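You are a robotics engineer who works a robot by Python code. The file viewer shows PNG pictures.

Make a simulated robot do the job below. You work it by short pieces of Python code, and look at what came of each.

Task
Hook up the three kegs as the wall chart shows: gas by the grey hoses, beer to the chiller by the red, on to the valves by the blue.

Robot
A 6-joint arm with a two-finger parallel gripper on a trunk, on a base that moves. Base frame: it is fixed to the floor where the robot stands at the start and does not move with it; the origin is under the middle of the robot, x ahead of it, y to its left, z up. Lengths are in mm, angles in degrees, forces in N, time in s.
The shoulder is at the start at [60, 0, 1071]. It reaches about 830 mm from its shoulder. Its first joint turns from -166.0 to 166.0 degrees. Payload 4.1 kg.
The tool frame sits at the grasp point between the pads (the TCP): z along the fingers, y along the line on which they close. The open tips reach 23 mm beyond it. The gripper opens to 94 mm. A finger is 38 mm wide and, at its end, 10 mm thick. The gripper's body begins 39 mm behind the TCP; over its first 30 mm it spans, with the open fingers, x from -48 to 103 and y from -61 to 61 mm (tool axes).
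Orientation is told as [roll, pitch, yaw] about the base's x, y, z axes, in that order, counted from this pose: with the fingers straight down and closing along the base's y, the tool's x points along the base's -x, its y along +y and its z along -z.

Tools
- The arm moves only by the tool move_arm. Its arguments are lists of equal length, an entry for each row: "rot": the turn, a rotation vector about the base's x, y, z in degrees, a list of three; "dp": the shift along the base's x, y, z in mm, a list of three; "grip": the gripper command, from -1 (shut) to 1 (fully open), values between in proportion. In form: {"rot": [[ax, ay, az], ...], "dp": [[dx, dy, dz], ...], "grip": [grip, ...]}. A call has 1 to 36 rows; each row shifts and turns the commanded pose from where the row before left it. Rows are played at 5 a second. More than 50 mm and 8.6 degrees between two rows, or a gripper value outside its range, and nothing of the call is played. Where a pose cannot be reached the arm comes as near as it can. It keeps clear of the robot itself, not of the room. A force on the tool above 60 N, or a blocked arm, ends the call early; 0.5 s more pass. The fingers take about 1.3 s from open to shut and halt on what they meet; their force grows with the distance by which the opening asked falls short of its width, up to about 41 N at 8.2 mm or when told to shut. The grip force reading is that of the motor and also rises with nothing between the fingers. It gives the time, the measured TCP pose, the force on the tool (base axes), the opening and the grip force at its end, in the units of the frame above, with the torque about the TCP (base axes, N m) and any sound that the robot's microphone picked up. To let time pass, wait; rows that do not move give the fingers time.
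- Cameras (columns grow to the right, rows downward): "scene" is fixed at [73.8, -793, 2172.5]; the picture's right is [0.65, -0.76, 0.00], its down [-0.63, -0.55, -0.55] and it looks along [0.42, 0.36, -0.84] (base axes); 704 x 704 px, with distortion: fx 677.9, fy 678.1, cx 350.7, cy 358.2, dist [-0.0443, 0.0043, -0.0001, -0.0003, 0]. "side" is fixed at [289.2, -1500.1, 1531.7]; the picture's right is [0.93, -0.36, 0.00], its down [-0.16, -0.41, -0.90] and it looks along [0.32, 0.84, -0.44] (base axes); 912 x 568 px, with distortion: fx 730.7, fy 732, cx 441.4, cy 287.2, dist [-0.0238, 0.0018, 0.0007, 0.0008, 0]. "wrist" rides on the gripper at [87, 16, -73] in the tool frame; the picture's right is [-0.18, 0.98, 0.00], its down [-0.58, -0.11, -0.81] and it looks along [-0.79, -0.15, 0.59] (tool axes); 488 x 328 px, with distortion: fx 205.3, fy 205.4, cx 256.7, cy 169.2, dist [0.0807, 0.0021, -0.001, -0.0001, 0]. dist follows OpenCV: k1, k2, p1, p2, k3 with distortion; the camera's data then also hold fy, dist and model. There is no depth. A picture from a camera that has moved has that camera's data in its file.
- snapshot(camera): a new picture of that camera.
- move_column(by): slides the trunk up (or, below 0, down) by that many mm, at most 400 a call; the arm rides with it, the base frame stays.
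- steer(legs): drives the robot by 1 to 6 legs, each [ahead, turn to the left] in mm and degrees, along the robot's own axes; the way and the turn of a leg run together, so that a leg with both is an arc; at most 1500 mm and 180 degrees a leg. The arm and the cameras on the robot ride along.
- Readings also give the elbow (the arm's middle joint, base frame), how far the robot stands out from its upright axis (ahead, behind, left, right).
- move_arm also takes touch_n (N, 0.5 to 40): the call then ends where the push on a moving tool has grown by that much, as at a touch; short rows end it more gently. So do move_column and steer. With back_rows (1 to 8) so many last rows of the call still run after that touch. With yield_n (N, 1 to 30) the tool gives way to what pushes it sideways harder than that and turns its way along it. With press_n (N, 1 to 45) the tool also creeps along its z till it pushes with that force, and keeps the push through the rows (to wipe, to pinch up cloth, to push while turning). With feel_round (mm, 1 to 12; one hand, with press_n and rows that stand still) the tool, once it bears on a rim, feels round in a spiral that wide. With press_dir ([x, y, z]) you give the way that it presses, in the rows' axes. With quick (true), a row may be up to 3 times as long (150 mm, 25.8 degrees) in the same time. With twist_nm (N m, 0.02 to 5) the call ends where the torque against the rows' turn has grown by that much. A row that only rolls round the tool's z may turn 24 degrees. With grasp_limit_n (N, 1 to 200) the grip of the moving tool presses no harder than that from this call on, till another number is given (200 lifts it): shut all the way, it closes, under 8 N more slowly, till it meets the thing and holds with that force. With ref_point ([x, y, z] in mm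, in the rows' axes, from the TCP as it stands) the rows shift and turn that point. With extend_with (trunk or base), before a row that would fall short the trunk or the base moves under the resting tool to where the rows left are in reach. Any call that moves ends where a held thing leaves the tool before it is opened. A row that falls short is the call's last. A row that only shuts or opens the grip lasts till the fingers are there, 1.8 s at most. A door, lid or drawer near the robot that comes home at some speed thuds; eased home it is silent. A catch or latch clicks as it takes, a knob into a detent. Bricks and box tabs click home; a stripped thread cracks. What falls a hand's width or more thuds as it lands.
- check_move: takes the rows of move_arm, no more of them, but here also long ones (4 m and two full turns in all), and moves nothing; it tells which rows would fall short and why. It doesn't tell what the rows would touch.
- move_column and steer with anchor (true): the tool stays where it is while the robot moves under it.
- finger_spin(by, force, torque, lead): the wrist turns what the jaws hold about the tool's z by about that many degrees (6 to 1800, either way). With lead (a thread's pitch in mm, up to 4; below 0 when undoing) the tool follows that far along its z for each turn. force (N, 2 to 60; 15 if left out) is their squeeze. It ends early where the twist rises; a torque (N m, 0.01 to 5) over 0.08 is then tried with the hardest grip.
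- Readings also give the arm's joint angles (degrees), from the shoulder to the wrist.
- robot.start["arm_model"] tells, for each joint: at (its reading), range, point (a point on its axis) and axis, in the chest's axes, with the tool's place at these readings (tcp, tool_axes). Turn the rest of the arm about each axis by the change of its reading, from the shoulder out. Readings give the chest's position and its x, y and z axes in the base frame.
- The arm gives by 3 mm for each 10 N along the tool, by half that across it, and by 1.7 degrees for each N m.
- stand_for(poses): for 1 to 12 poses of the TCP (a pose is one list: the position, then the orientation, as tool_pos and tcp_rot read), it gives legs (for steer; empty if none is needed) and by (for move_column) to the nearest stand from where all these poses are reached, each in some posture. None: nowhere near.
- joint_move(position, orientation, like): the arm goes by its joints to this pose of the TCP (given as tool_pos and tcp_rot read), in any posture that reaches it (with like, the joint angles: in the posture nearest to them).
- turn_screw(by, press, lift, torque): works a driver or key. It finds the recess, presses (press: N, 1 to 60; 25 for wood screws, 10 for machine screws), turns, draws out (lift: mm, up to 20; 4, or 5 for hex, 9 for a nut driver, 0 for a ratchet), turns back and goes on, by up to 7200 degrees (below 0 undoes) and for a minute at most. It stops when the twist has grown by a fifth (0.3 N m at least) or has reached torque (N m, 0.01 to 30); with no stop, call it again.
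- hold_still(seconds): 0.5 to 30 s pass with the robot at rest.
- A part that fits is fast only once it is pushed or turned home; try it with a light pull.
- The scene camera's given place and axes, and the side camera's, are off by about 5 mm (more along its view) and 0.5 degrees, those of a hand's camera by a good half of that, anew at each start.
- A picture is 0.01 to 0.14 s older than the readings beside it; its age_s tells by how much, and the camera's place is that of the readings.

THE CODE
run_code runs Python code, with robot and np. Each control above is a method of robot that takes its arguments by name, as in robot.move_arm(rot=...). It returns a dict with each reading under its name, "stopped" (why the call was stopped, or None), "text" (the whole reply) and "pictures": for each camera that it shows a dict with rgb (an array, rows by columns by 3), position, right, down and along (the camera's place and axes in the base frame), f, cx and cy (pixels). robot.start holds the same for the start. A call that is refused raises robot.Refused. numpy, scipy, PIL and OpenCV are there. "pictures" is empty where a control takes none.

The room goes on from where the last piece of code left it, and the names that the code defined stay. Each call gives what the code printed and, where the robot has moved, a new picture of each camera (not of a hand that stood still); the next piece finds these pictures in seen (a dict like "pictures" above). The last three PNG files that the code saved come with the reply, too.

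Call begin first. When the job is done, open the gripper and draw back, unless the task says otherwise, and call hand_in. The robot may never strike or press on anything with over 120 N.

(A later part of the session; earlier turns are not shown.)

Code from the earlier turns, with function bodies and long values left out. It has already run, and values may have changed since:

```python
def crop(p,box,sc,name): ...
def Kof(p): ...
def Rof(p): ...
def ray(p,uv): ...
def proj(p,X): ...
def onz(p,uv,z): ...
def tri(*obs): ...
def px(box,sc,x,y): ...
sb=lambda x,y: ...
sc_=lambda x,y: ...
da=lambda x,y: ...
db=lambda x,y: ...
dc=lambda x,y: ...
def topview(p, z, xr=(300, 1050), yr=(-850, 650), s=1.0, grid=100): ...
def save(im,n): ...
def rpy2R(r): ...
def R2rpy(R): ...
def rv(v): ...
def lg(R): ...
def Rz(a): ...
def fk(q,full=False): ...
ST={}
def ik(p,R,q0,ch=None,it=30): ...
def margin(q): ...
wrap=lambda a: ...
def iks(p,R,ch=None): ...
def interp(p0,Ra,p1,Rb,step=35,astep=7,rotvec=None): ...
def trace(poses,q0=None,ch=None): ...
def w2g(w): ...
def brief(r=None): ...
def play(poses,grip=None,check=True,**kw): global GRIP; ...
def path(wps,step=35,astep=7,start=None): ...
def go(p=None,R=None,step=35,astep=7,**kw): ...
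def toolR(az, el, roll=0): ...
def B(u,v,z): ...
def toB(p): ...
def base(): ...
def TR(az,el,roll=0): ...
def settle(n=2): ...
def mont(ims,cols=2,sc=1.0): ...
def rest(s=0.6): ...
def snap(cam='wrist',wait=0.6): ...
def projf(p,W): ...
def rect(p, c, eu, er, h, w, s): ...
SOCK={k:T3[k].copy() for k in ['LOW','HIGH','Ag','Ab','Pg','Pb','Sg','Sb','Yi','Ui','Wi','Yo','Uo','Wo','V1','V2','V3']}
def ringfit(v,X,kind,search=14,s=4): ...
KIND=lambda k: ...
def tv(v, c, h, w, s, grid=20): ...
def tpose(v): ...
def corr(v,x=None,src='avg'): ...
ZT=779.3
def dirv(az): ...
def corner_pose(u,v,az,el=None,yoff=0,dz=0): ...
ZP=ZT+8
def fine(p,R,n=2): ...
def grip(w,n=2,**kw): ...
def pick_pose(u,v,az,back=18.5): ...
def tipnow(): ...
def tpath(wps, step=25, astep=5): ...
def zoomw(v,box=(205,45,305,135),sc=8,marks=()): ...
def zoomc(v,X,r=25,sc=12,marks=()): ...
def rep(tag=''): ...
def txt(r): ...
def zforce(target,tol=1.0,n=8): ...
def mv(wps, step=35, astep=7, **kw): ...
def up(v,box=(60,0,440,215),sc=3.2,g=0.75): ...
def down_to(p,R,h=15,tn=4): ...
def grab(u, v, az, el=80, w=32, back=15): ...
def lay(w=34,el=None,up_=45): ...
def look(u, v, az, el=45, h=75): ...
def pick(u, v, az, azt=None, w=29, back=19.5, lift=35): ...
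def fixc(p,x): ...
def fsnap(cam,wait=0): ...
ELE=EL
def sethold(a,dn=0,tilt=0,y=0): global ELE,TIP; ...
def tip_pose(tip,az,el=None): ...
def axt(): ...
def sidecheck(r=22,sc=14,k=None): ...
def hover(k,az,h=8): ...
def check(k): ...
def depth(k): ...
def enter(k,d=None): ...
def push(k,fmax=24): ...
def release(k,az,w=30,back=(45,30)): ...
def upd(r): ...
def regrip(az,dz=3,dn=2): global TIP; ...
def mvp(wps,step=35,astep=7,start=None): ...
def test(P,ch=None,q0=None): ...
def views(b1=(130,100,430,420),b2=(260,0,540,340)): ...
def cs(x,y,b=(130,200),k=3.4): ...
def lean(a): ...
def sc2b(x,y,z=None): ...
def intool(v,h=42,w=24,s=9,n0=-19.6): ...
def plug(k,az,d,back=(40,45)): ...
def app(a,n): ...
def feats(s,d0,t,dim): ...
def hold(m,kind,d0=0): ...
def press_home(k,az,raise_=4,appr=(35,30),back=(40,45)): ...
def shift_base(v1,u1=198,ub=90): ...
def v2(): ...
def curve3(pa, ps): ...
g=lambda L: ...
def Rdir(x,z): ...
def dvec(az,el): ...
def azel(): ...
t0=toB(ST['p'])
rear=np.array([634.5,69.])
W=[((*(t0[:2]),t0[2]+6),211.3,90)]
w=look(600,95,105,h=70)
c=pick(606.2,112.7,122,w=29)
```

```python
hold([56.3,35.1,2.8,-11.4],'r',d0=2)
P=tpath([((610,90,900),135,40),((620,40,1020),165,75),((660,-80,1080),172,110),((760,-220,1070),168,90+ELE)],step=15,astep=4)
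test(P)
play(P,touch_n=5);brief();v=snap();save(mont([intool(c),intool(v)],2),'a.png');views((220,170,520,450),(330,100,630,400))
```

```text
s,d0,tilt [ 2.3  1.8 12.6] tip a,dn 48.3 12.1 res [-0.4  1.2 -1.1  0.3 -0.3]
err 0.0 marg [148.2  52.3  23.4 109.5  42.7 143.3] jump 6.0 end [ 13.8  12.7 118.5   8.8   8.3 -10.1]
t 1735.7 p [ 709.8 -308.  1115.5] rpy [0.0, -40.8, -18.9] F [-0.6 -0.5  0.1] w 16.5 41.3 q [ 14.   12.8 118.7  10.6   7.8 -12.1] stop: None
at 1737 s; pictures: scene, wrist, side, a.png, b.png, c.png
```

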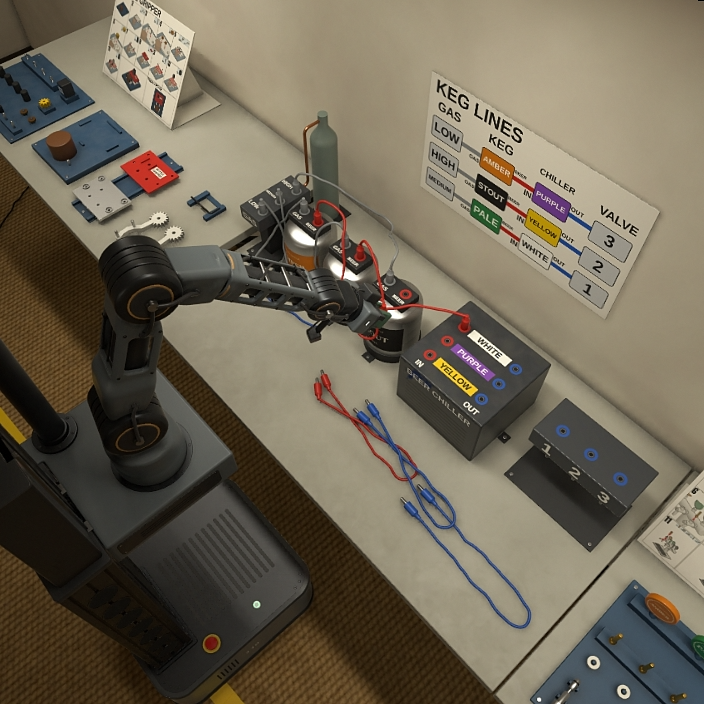

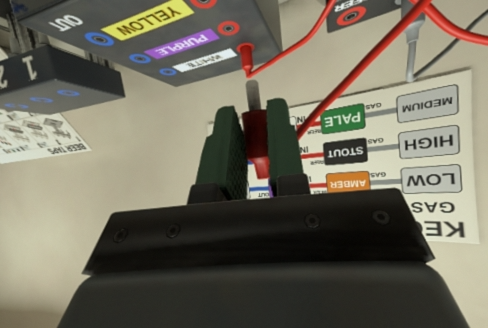

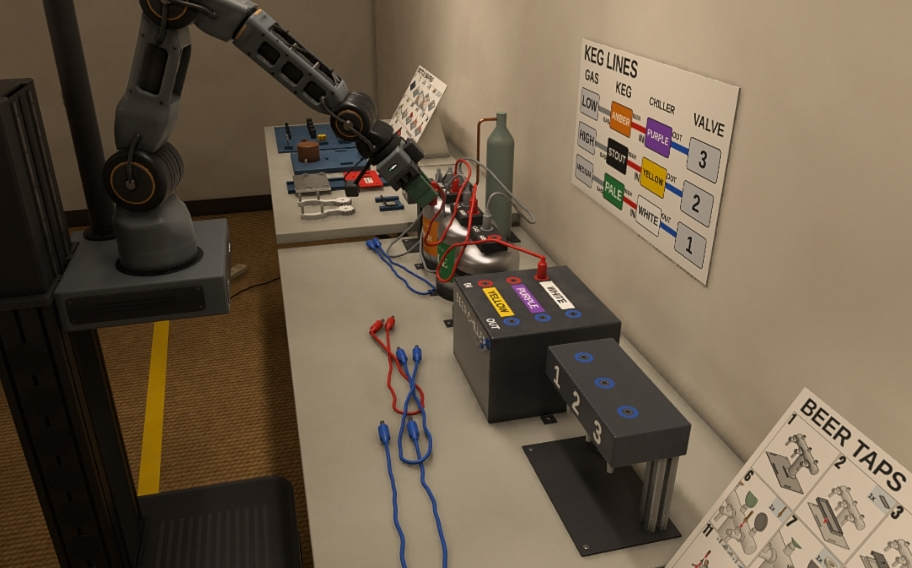

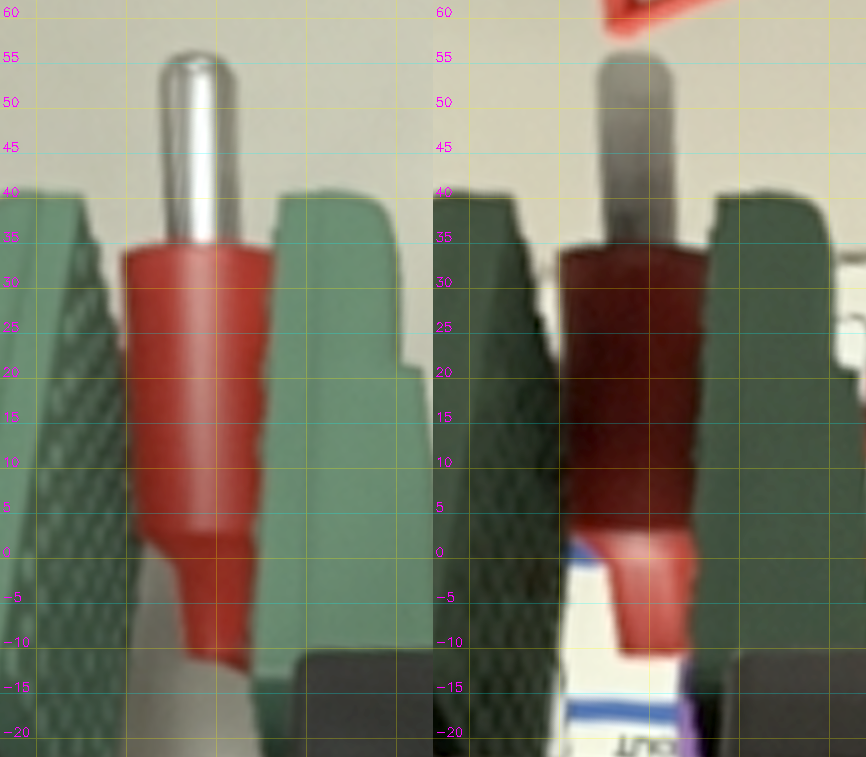

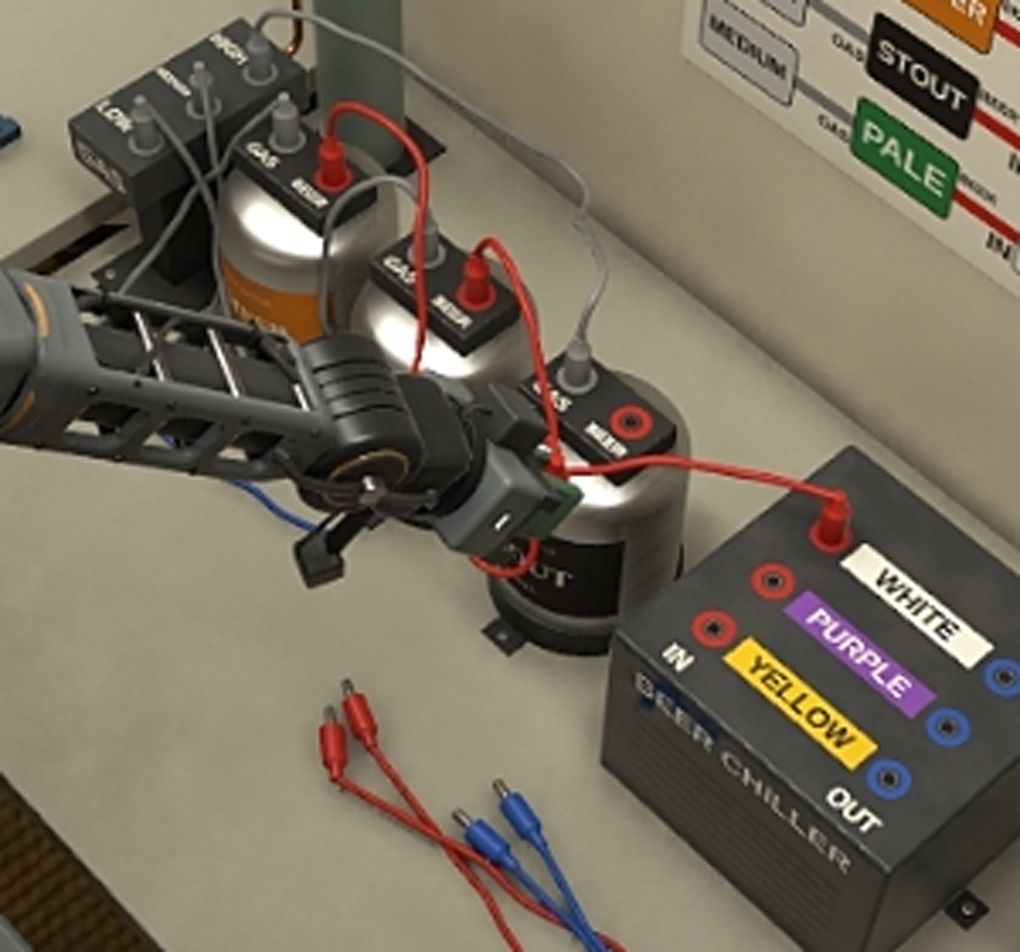

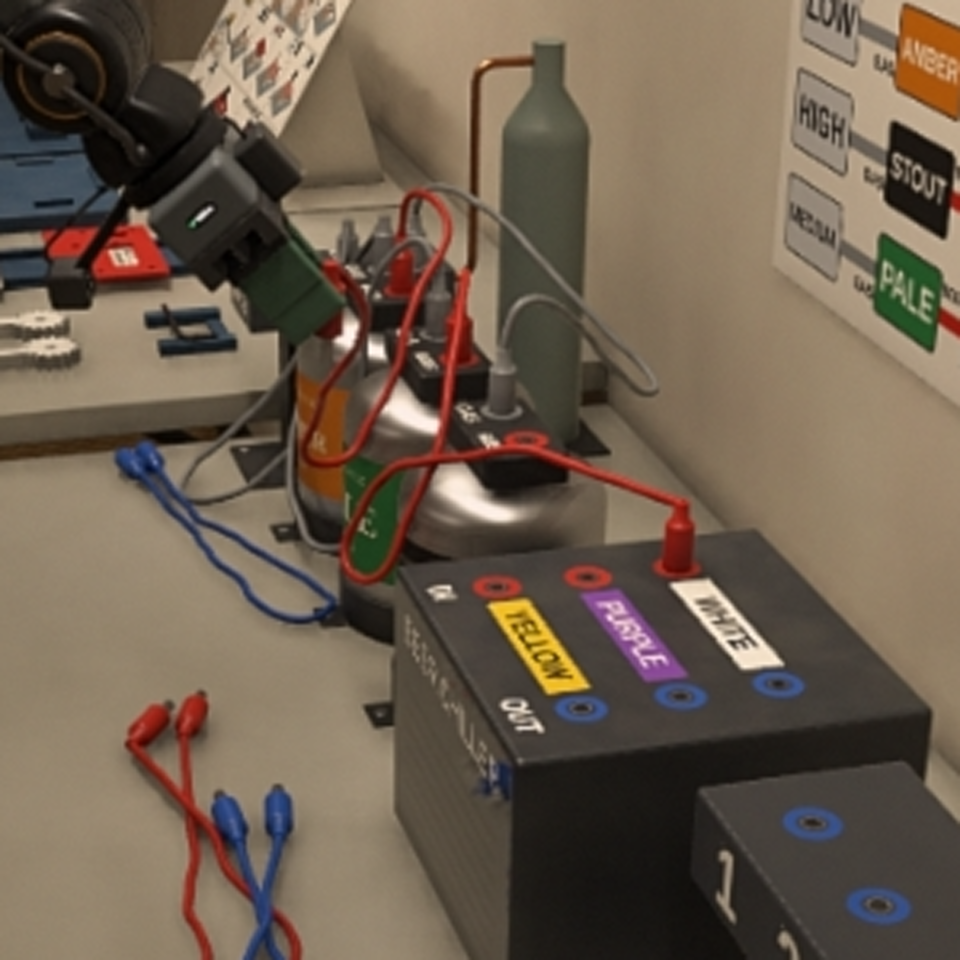

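```python
hold([56.3,35.0,3.0,-11.0],'r',d0=2)
P=tpath([((800,-280,1020),166,90+ELE),((850,-291,990),166,90+ELE),((898,-291,980),166,90+ELE)],step=12,astep=4)
test(P)
play(P,touch_n=5);d=hover('Ui',166);views((220,170,520,450),(330,100,630,400))
```

```text
s,d0,tilt [ 2.5  1.4 12.7] tip a,dn 48.6 11.8 res [-0.3  1.8 -1.2 -0.5 -1.1]
err 0.0 marg [144.4  72.8  29.5 124.9 104.2 128.7] jump 5.0 end [ 17.2  45.2  83.5  11.5  10.8 -13.8]
tip [ 898.3 -292.   956.4] ring [ 900.3 -292.2  949.4] fit 0.87 0.10 [13.9  8. ] ring-tip [ 2.  -0.1 -7. ] F [-0.7 -0.1 -0.2]
at 1750 s; pictures: scene, wrist, side, a.png, b.png, c.png
```

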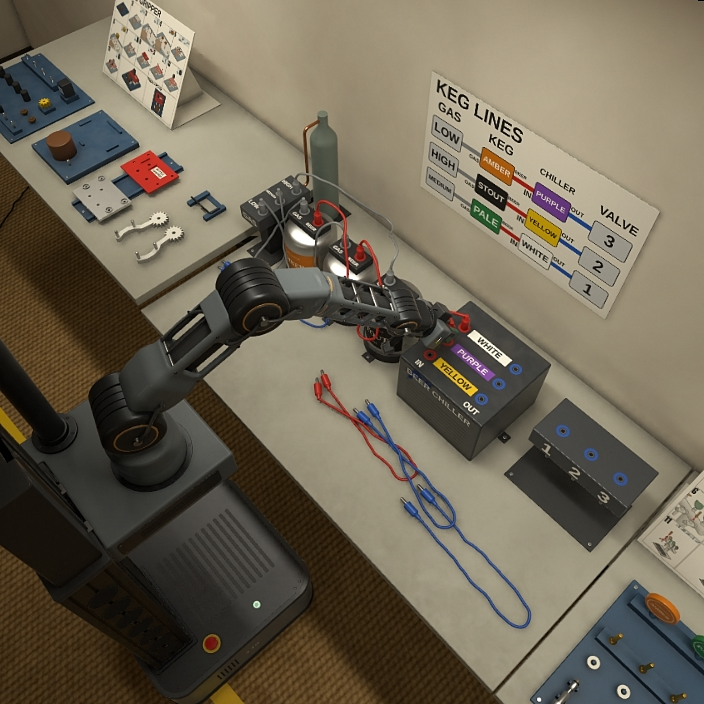

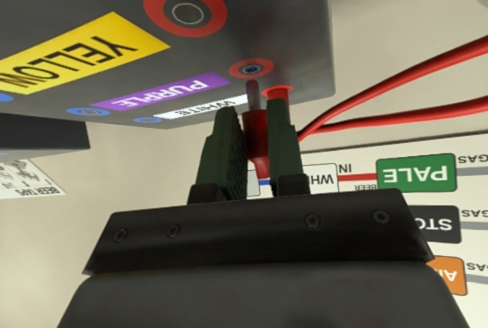

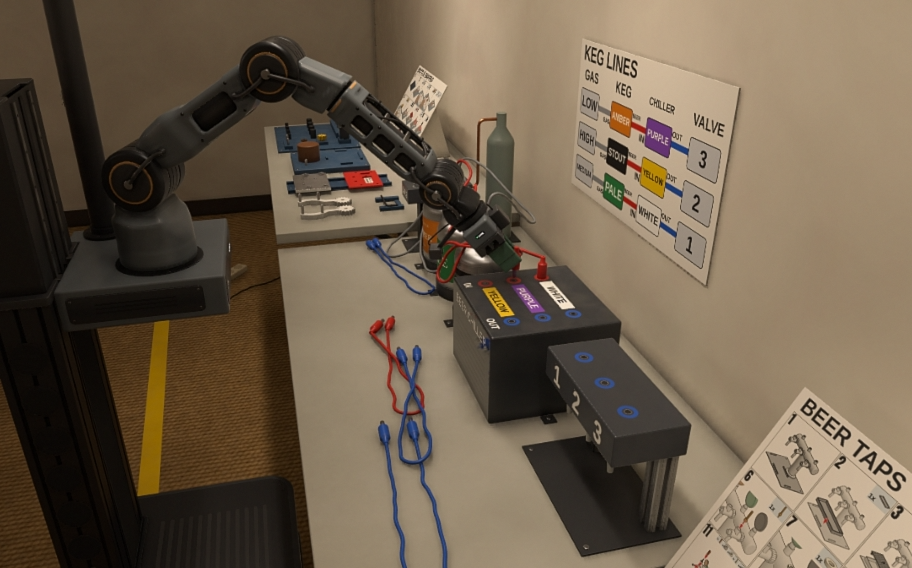

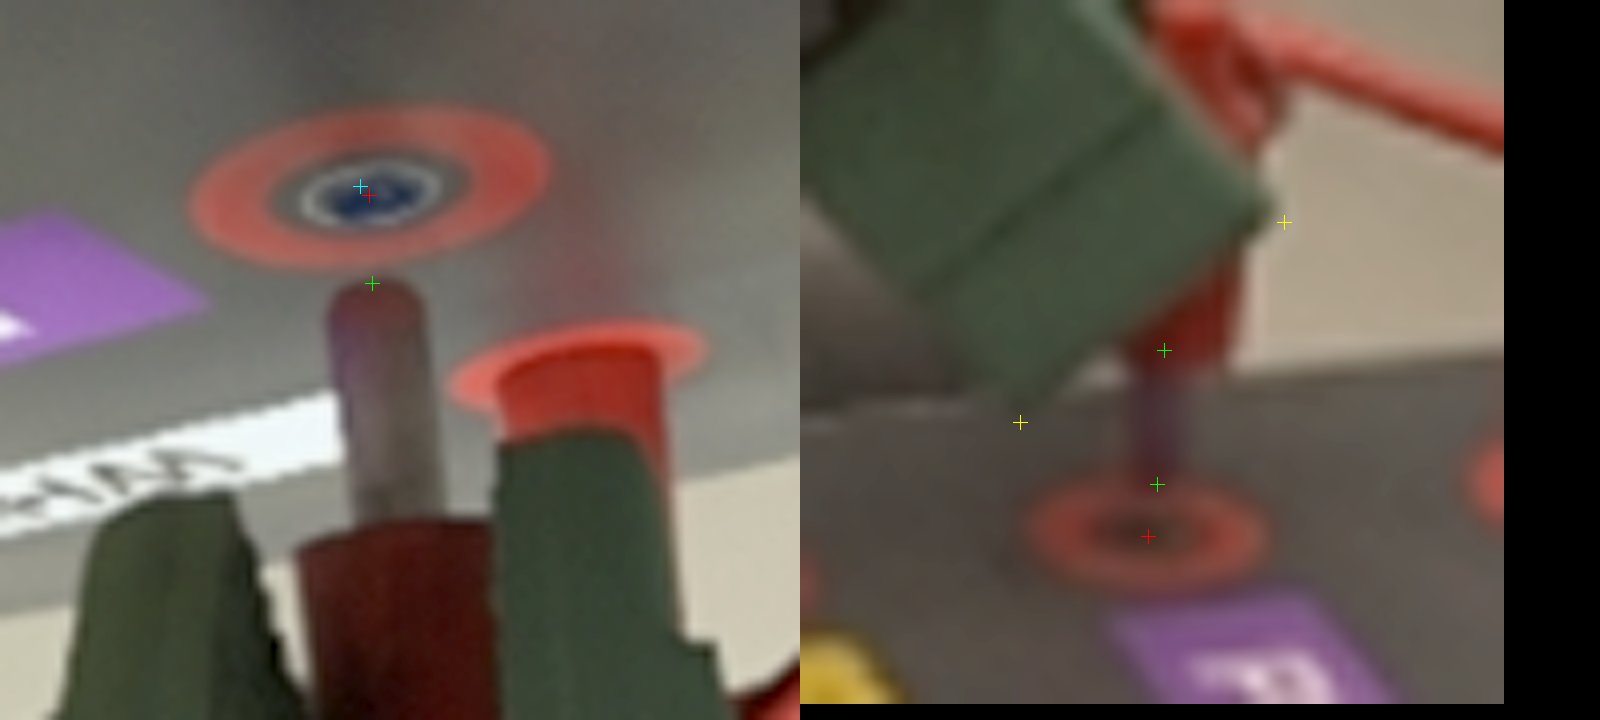

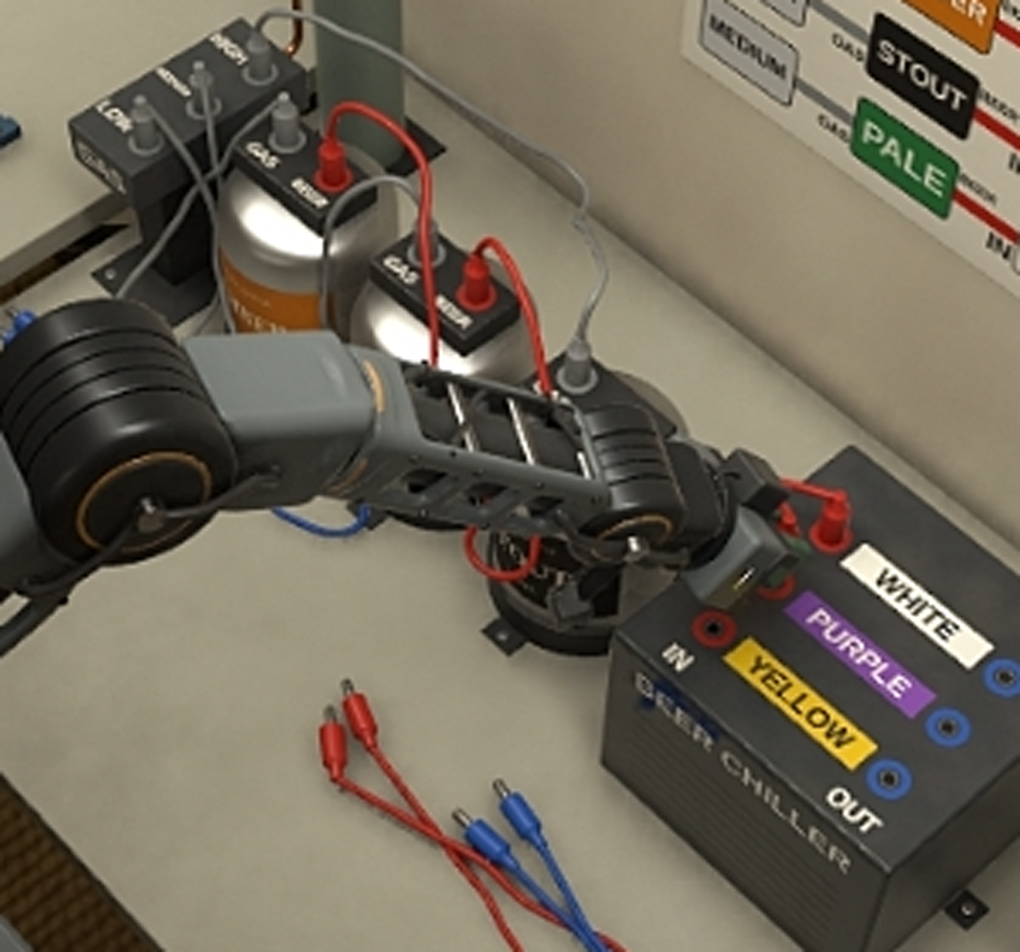

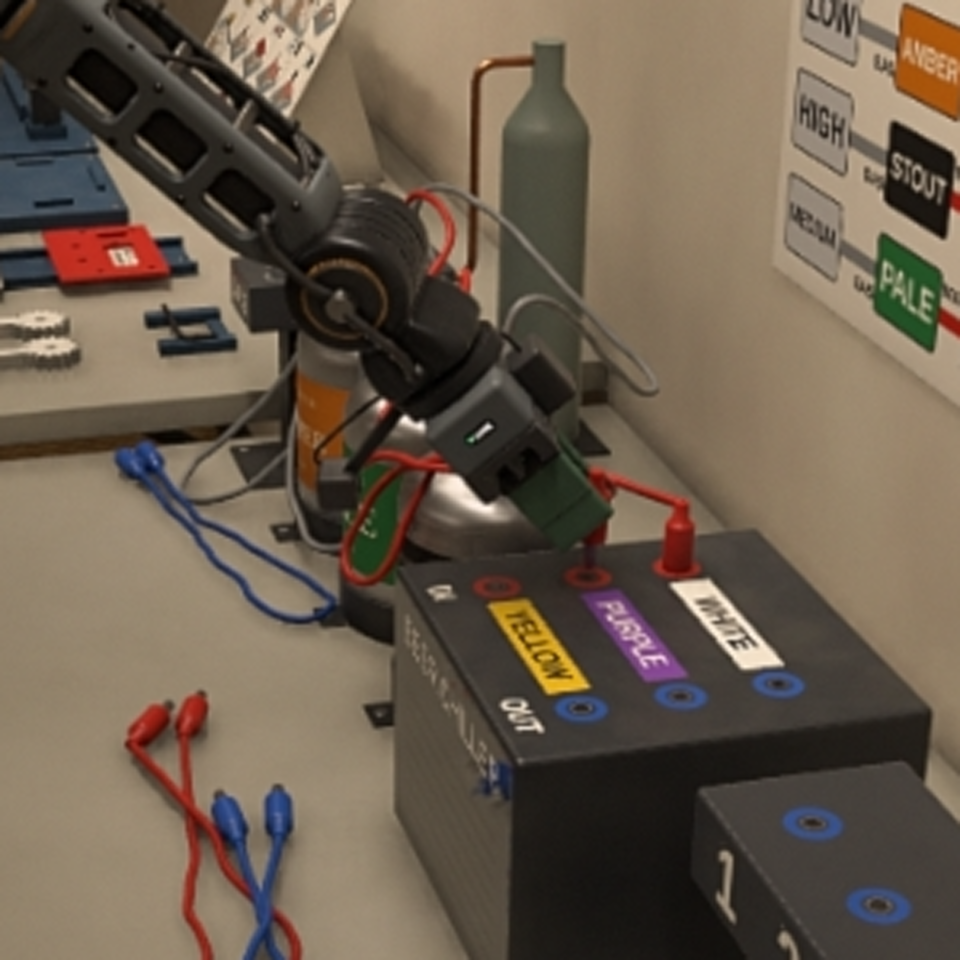

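```python
ok=plug('Ui',166,dirv(166)*0.4+ST['R'][:,1]*0.3);print(ok)
```

```text
entered 3.7 tip [ 898.6 -291.   945.7] F [0.3 0.4 2.3] T [0.02, -0.08, 0.06] w 16.5  {}
  d 5.4 F [0.2 0.3 3.5]   d 7.8 F [ 1.3 -0.1  3.3]   d 11.1 F [-0.4 -0.1  3. ]   d 11.4 F [-0.   0.9  8.1]   d 11.2 F [-1.1 -0.3  8.1]   d 11.5 F [-1.9 -0.   8.4]   d 11.0 F [-1.1 -0.8 10.4]   d 11.5 F [-2.6 -0.1 11.9]   d 13.3 F [-1.9 -0.  13.5]   d 13.4 F [-3.1  0.5 13.8]   d 15.6 F [-2.1 -0.5 14.7]   d 15.6 F [-2.  -0.1 17.8]   d 15.6 F [-3.1 -0.3 17.9]   d 15.6 F [-2.3  1.  20.3]   d 15.6 F [-2.   0.8 23.1] 
pushed 15.6 heard False tip [ 898.  -292.4  933.8] F [-2.   0.8 23.1] T [0.05, -0.13, -0.01] w 16.5  {}
regripped tip [ 895.7 -292.8  933.9] F [-2.   0.9  0. ] T [0.02, 0.02, 0.02] w 16.6  {}
  d 15.5 F [-3.3  2.7  3.2]   d 15.6 F [-1.8  1.   6.4]   d 15.6 F [-3.   2.2  9.9] [heard snap ]   d 15.0 F [-2.6  0.1  9. ] snap
pushed 16.3 heard True tip [ 896.6 -291.8  933.1] F [-6.2  2.5 16.5] T [-0.02, -0.14, 0.05] w 16.4  {}
pull 16.0 tip [ 896.2 -291.9  933.4] F [-2.5  1.1 -6.1] T [0.09, 0.22, 0.03] w 16.4  {}
clear tip [ 858.8 -282.2  976.5] F [-0.  -0.7 -0.2] T [0.02, 0.0, 0.04] w 29.2  {}
True
at 1785 s; pictures: scene, wrist, side, b.png
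```

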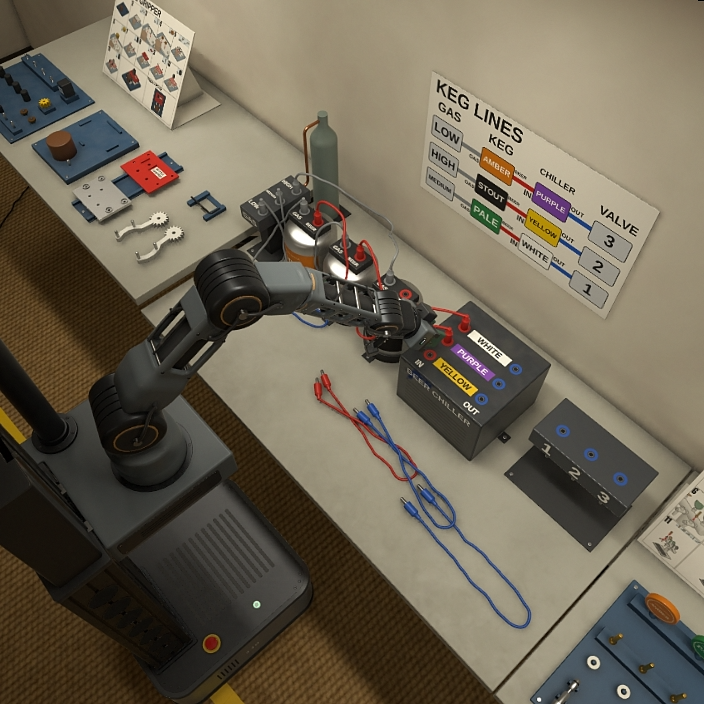

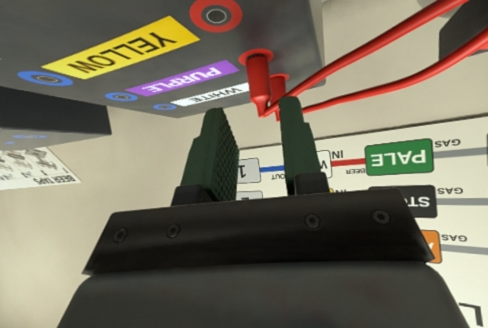

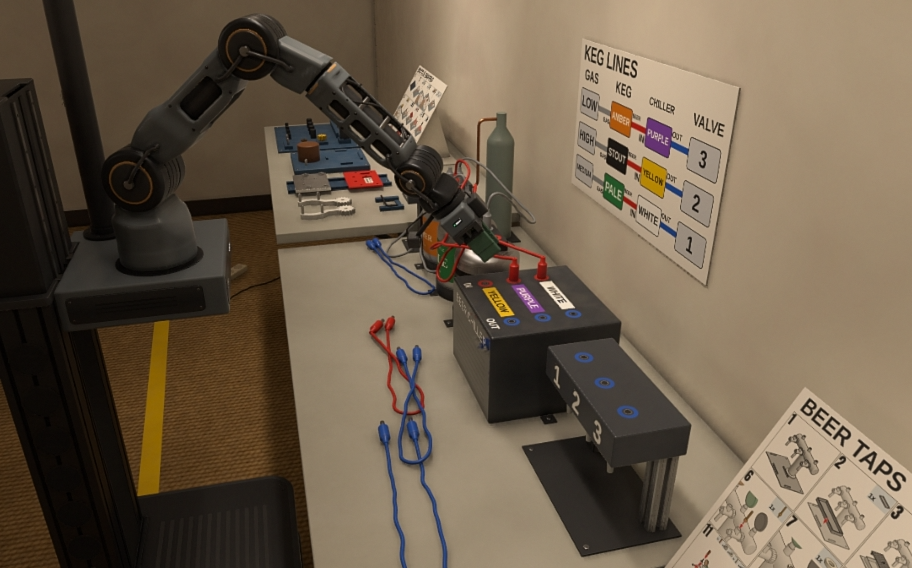

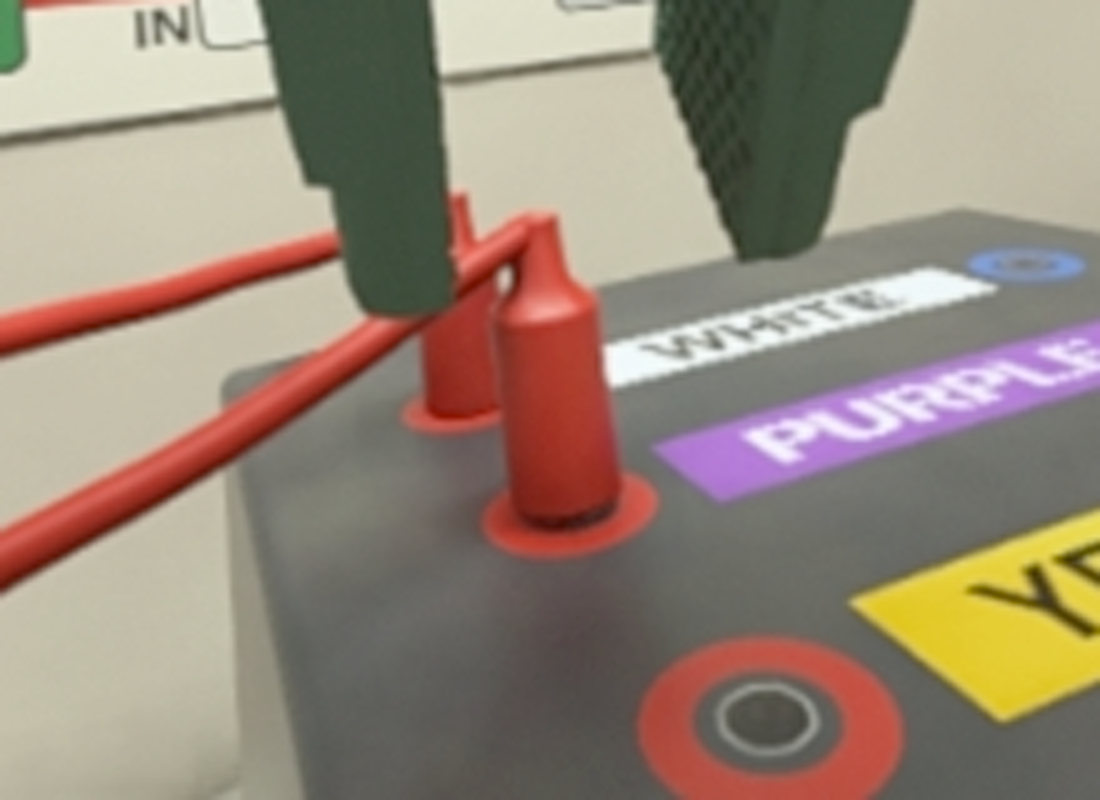

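```python
press_home('Ui',180)
```

```text
held tip [ 898.9 -292.4  930.4] F [-1.  -0.6  0.9] T [0.01, 0.03, 0.02] w 16.5  {}
  d 19.1 F 3.7  d 19.1 F 5.6  d 19.1 F 7.8  d 20.3 F 9.8  d 20.0 F 10.8  d 20.0 F 13.9  d 20.0 F 15.7  d 20.0 F 19.7
moved -2.0
at 1804 s; pictures: scene, wrist, side, a.png, b.png
```

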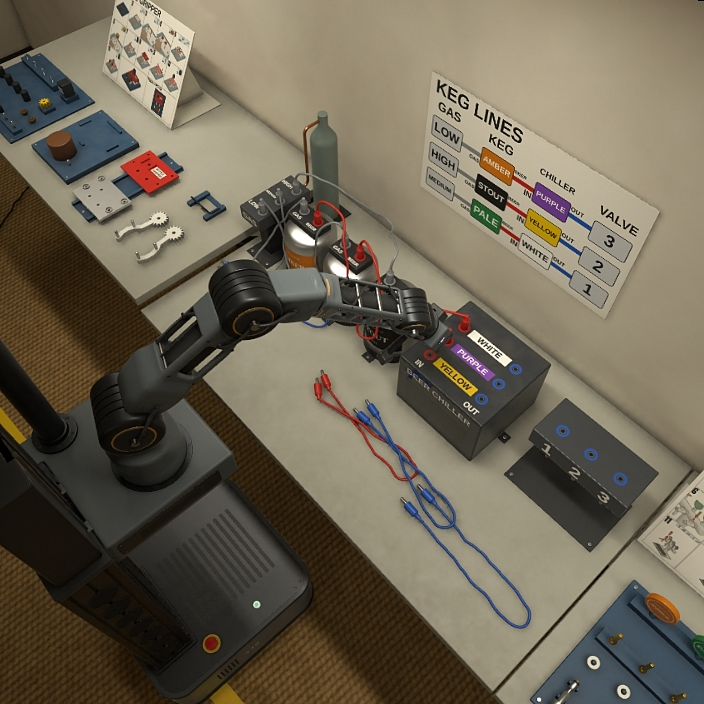

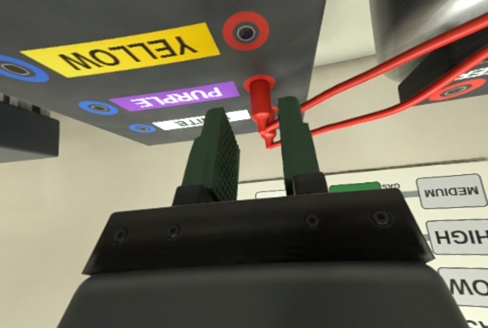

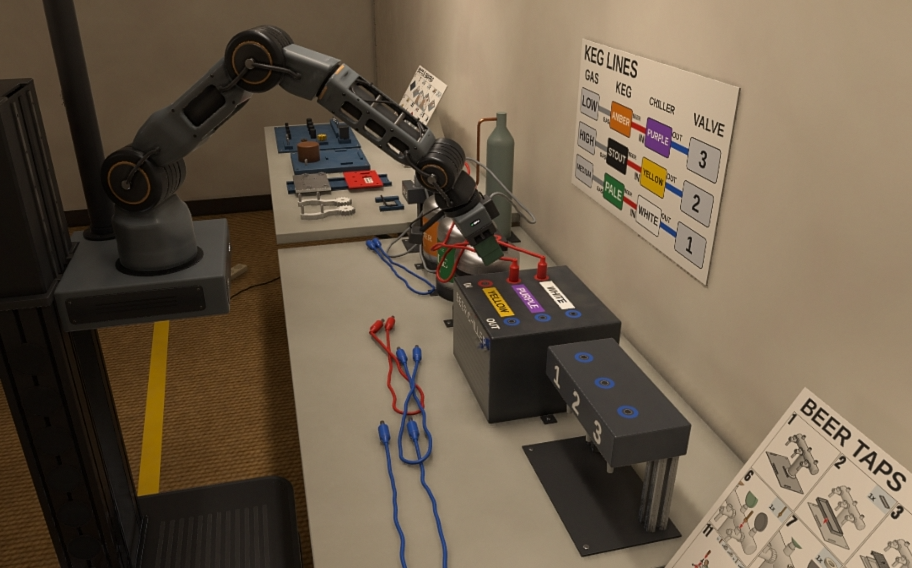

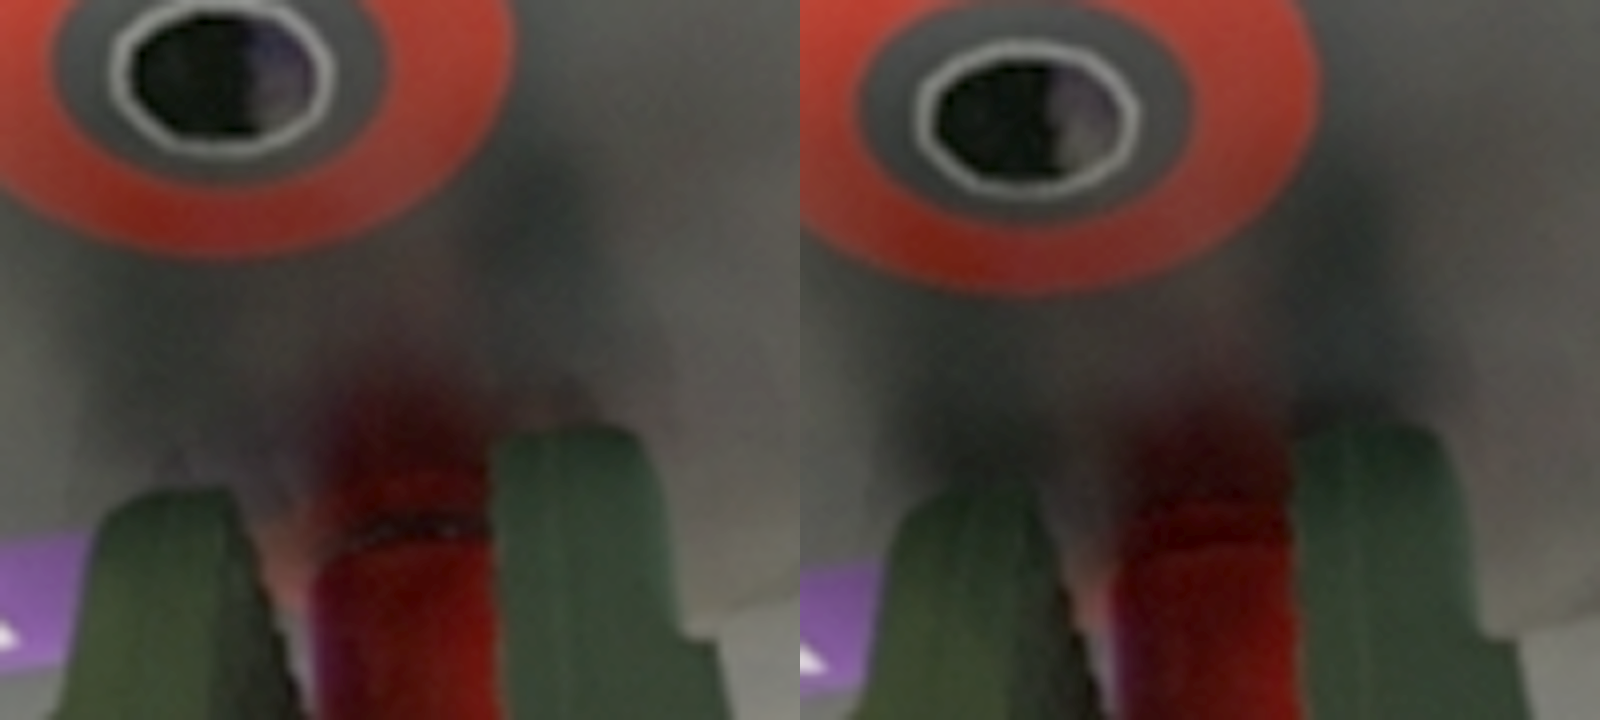

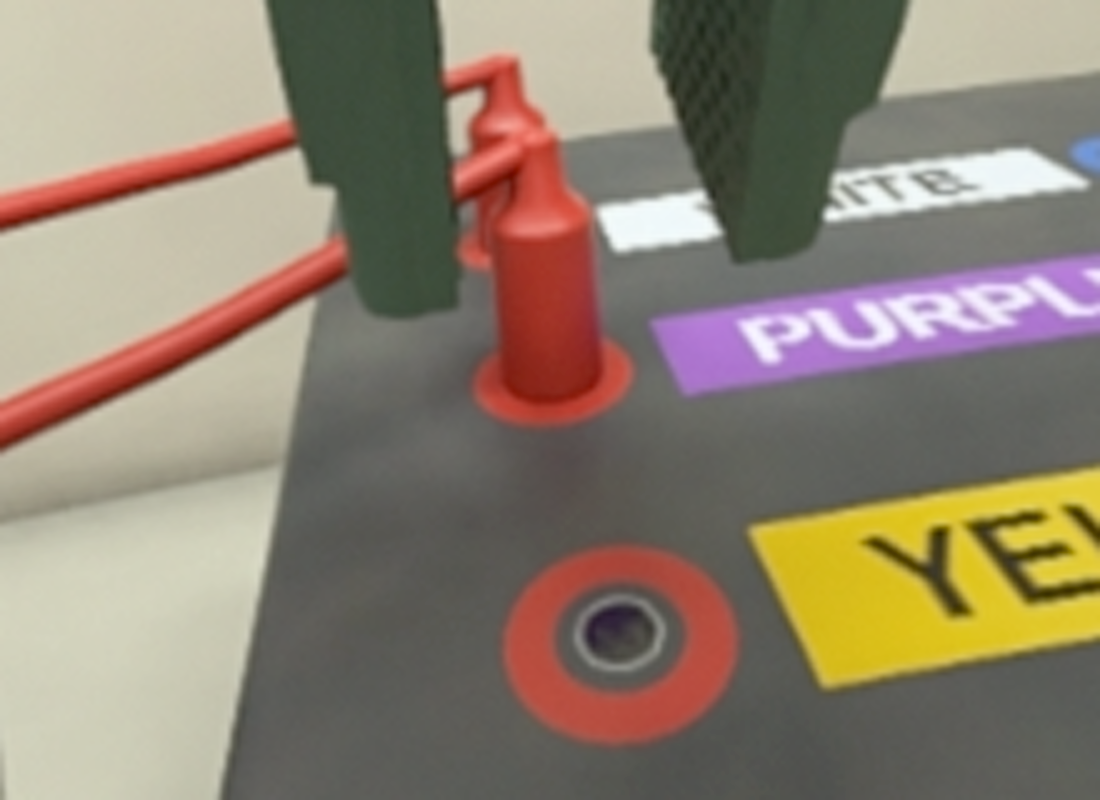

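```python
w=corr(snap())
for k in ['Yi','Yo']:
    X,sc,res,rad=ringfit(w,SOCK[k],KIND(k),6);print(k,toB(SOCK[k]),toB(X),round(sc,2),round(res,2),rad)
mv([((850,-290,1090),180,112),((890,-170,1110),178,100)],grip=1,touch_n=5)
v=snap();save(up(v,(60,0,420,200),3),'a.png')
mv([((700,-200,1080),150,90),((670,-200,900),90,80)],touch_n=5)
w=corr(snap());save(tv(w,(670,-240,ZP),70,170,3.6,20),'b.png')
crop(snap('scene',0),(300,220,520,540),3.4,'c.png')
```

```text
Yi [ 843.6 -290.2  949.2] [ 843.6 -290.6  949.2] 0.95 0.03 [13.7  7.8]
Yo [ 843.  -440.3  949.1] [ 843.3 -441.7  949.1] 0.41 0.12 [13.8  7.9]
at 1830 s; pictures: scene, wrist, side, a.png, b.png, c.png
```

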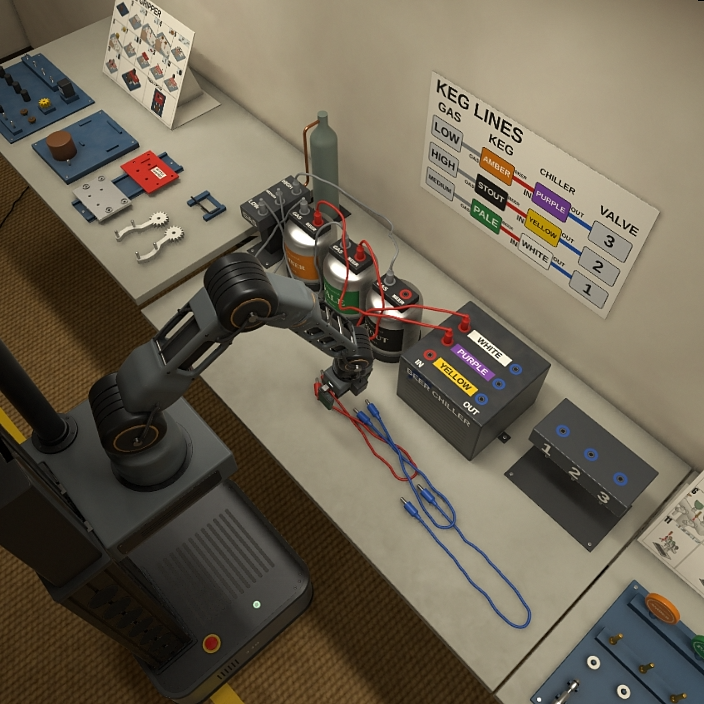

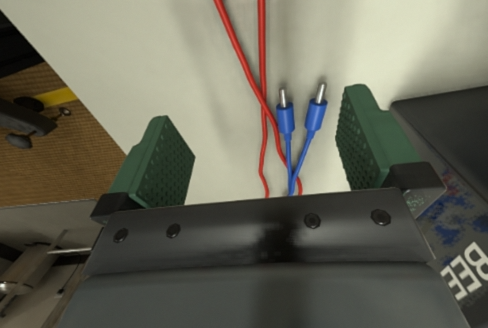

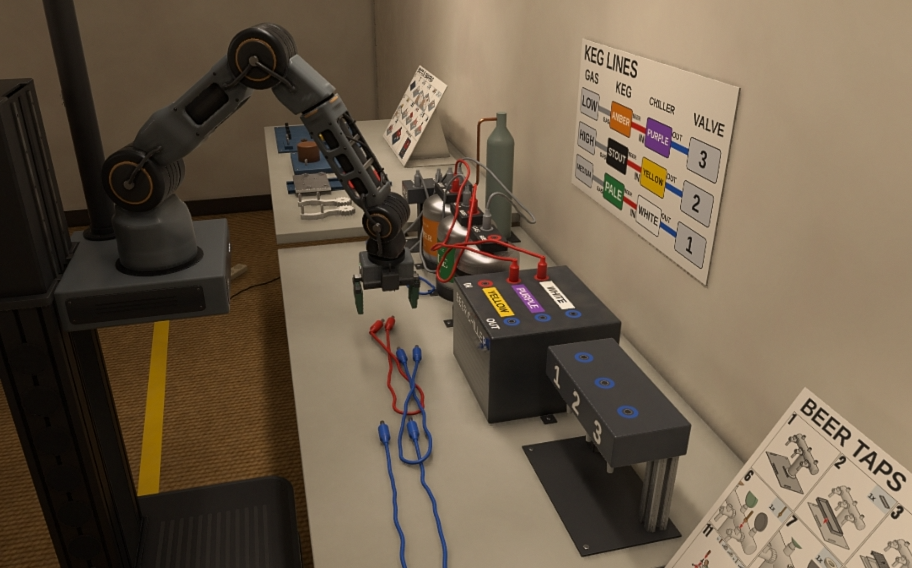

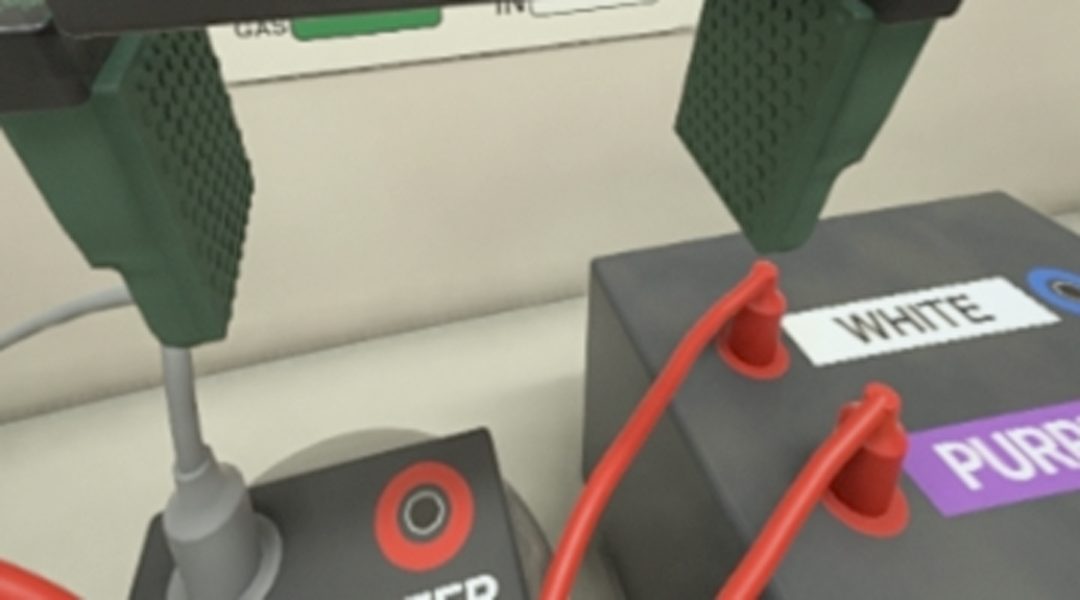

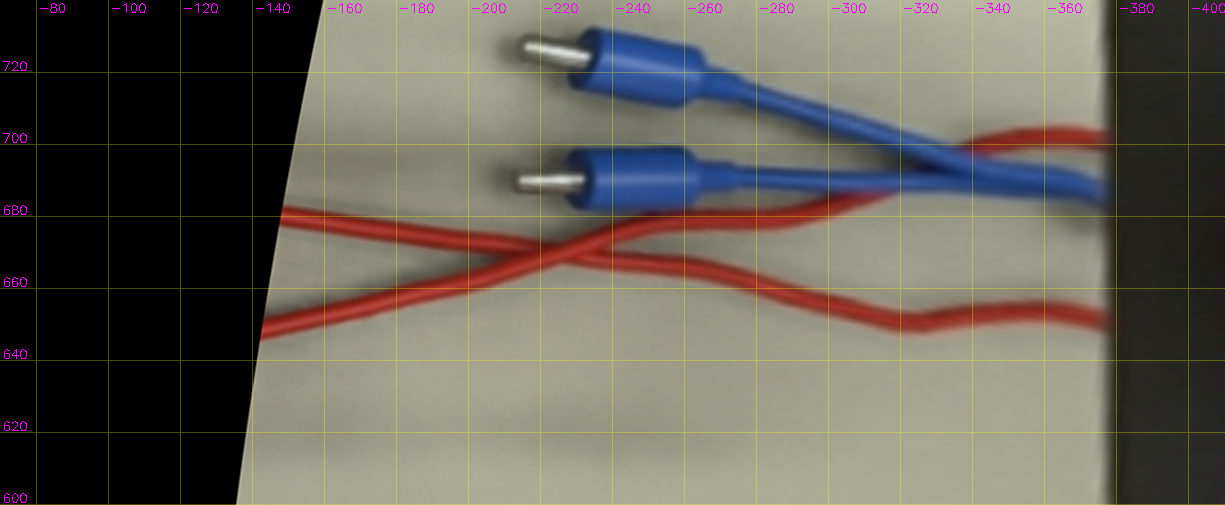

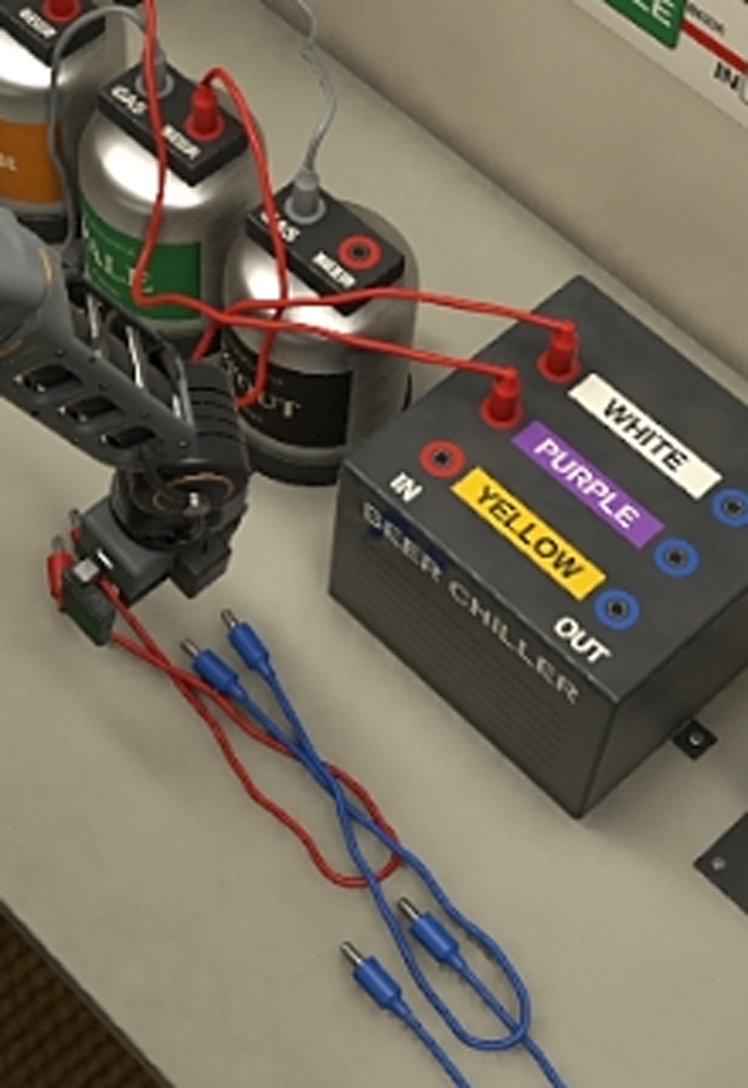

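```python
mv([((650,-365,870),90,85)],grip=w2g(50))
w=corr(snap());save(tv(w,(660,-385,ZT+3),60,80,6,10),'a.png')
```

```text
at 1832 s; pictures: scene, wrist, side, a.png
```

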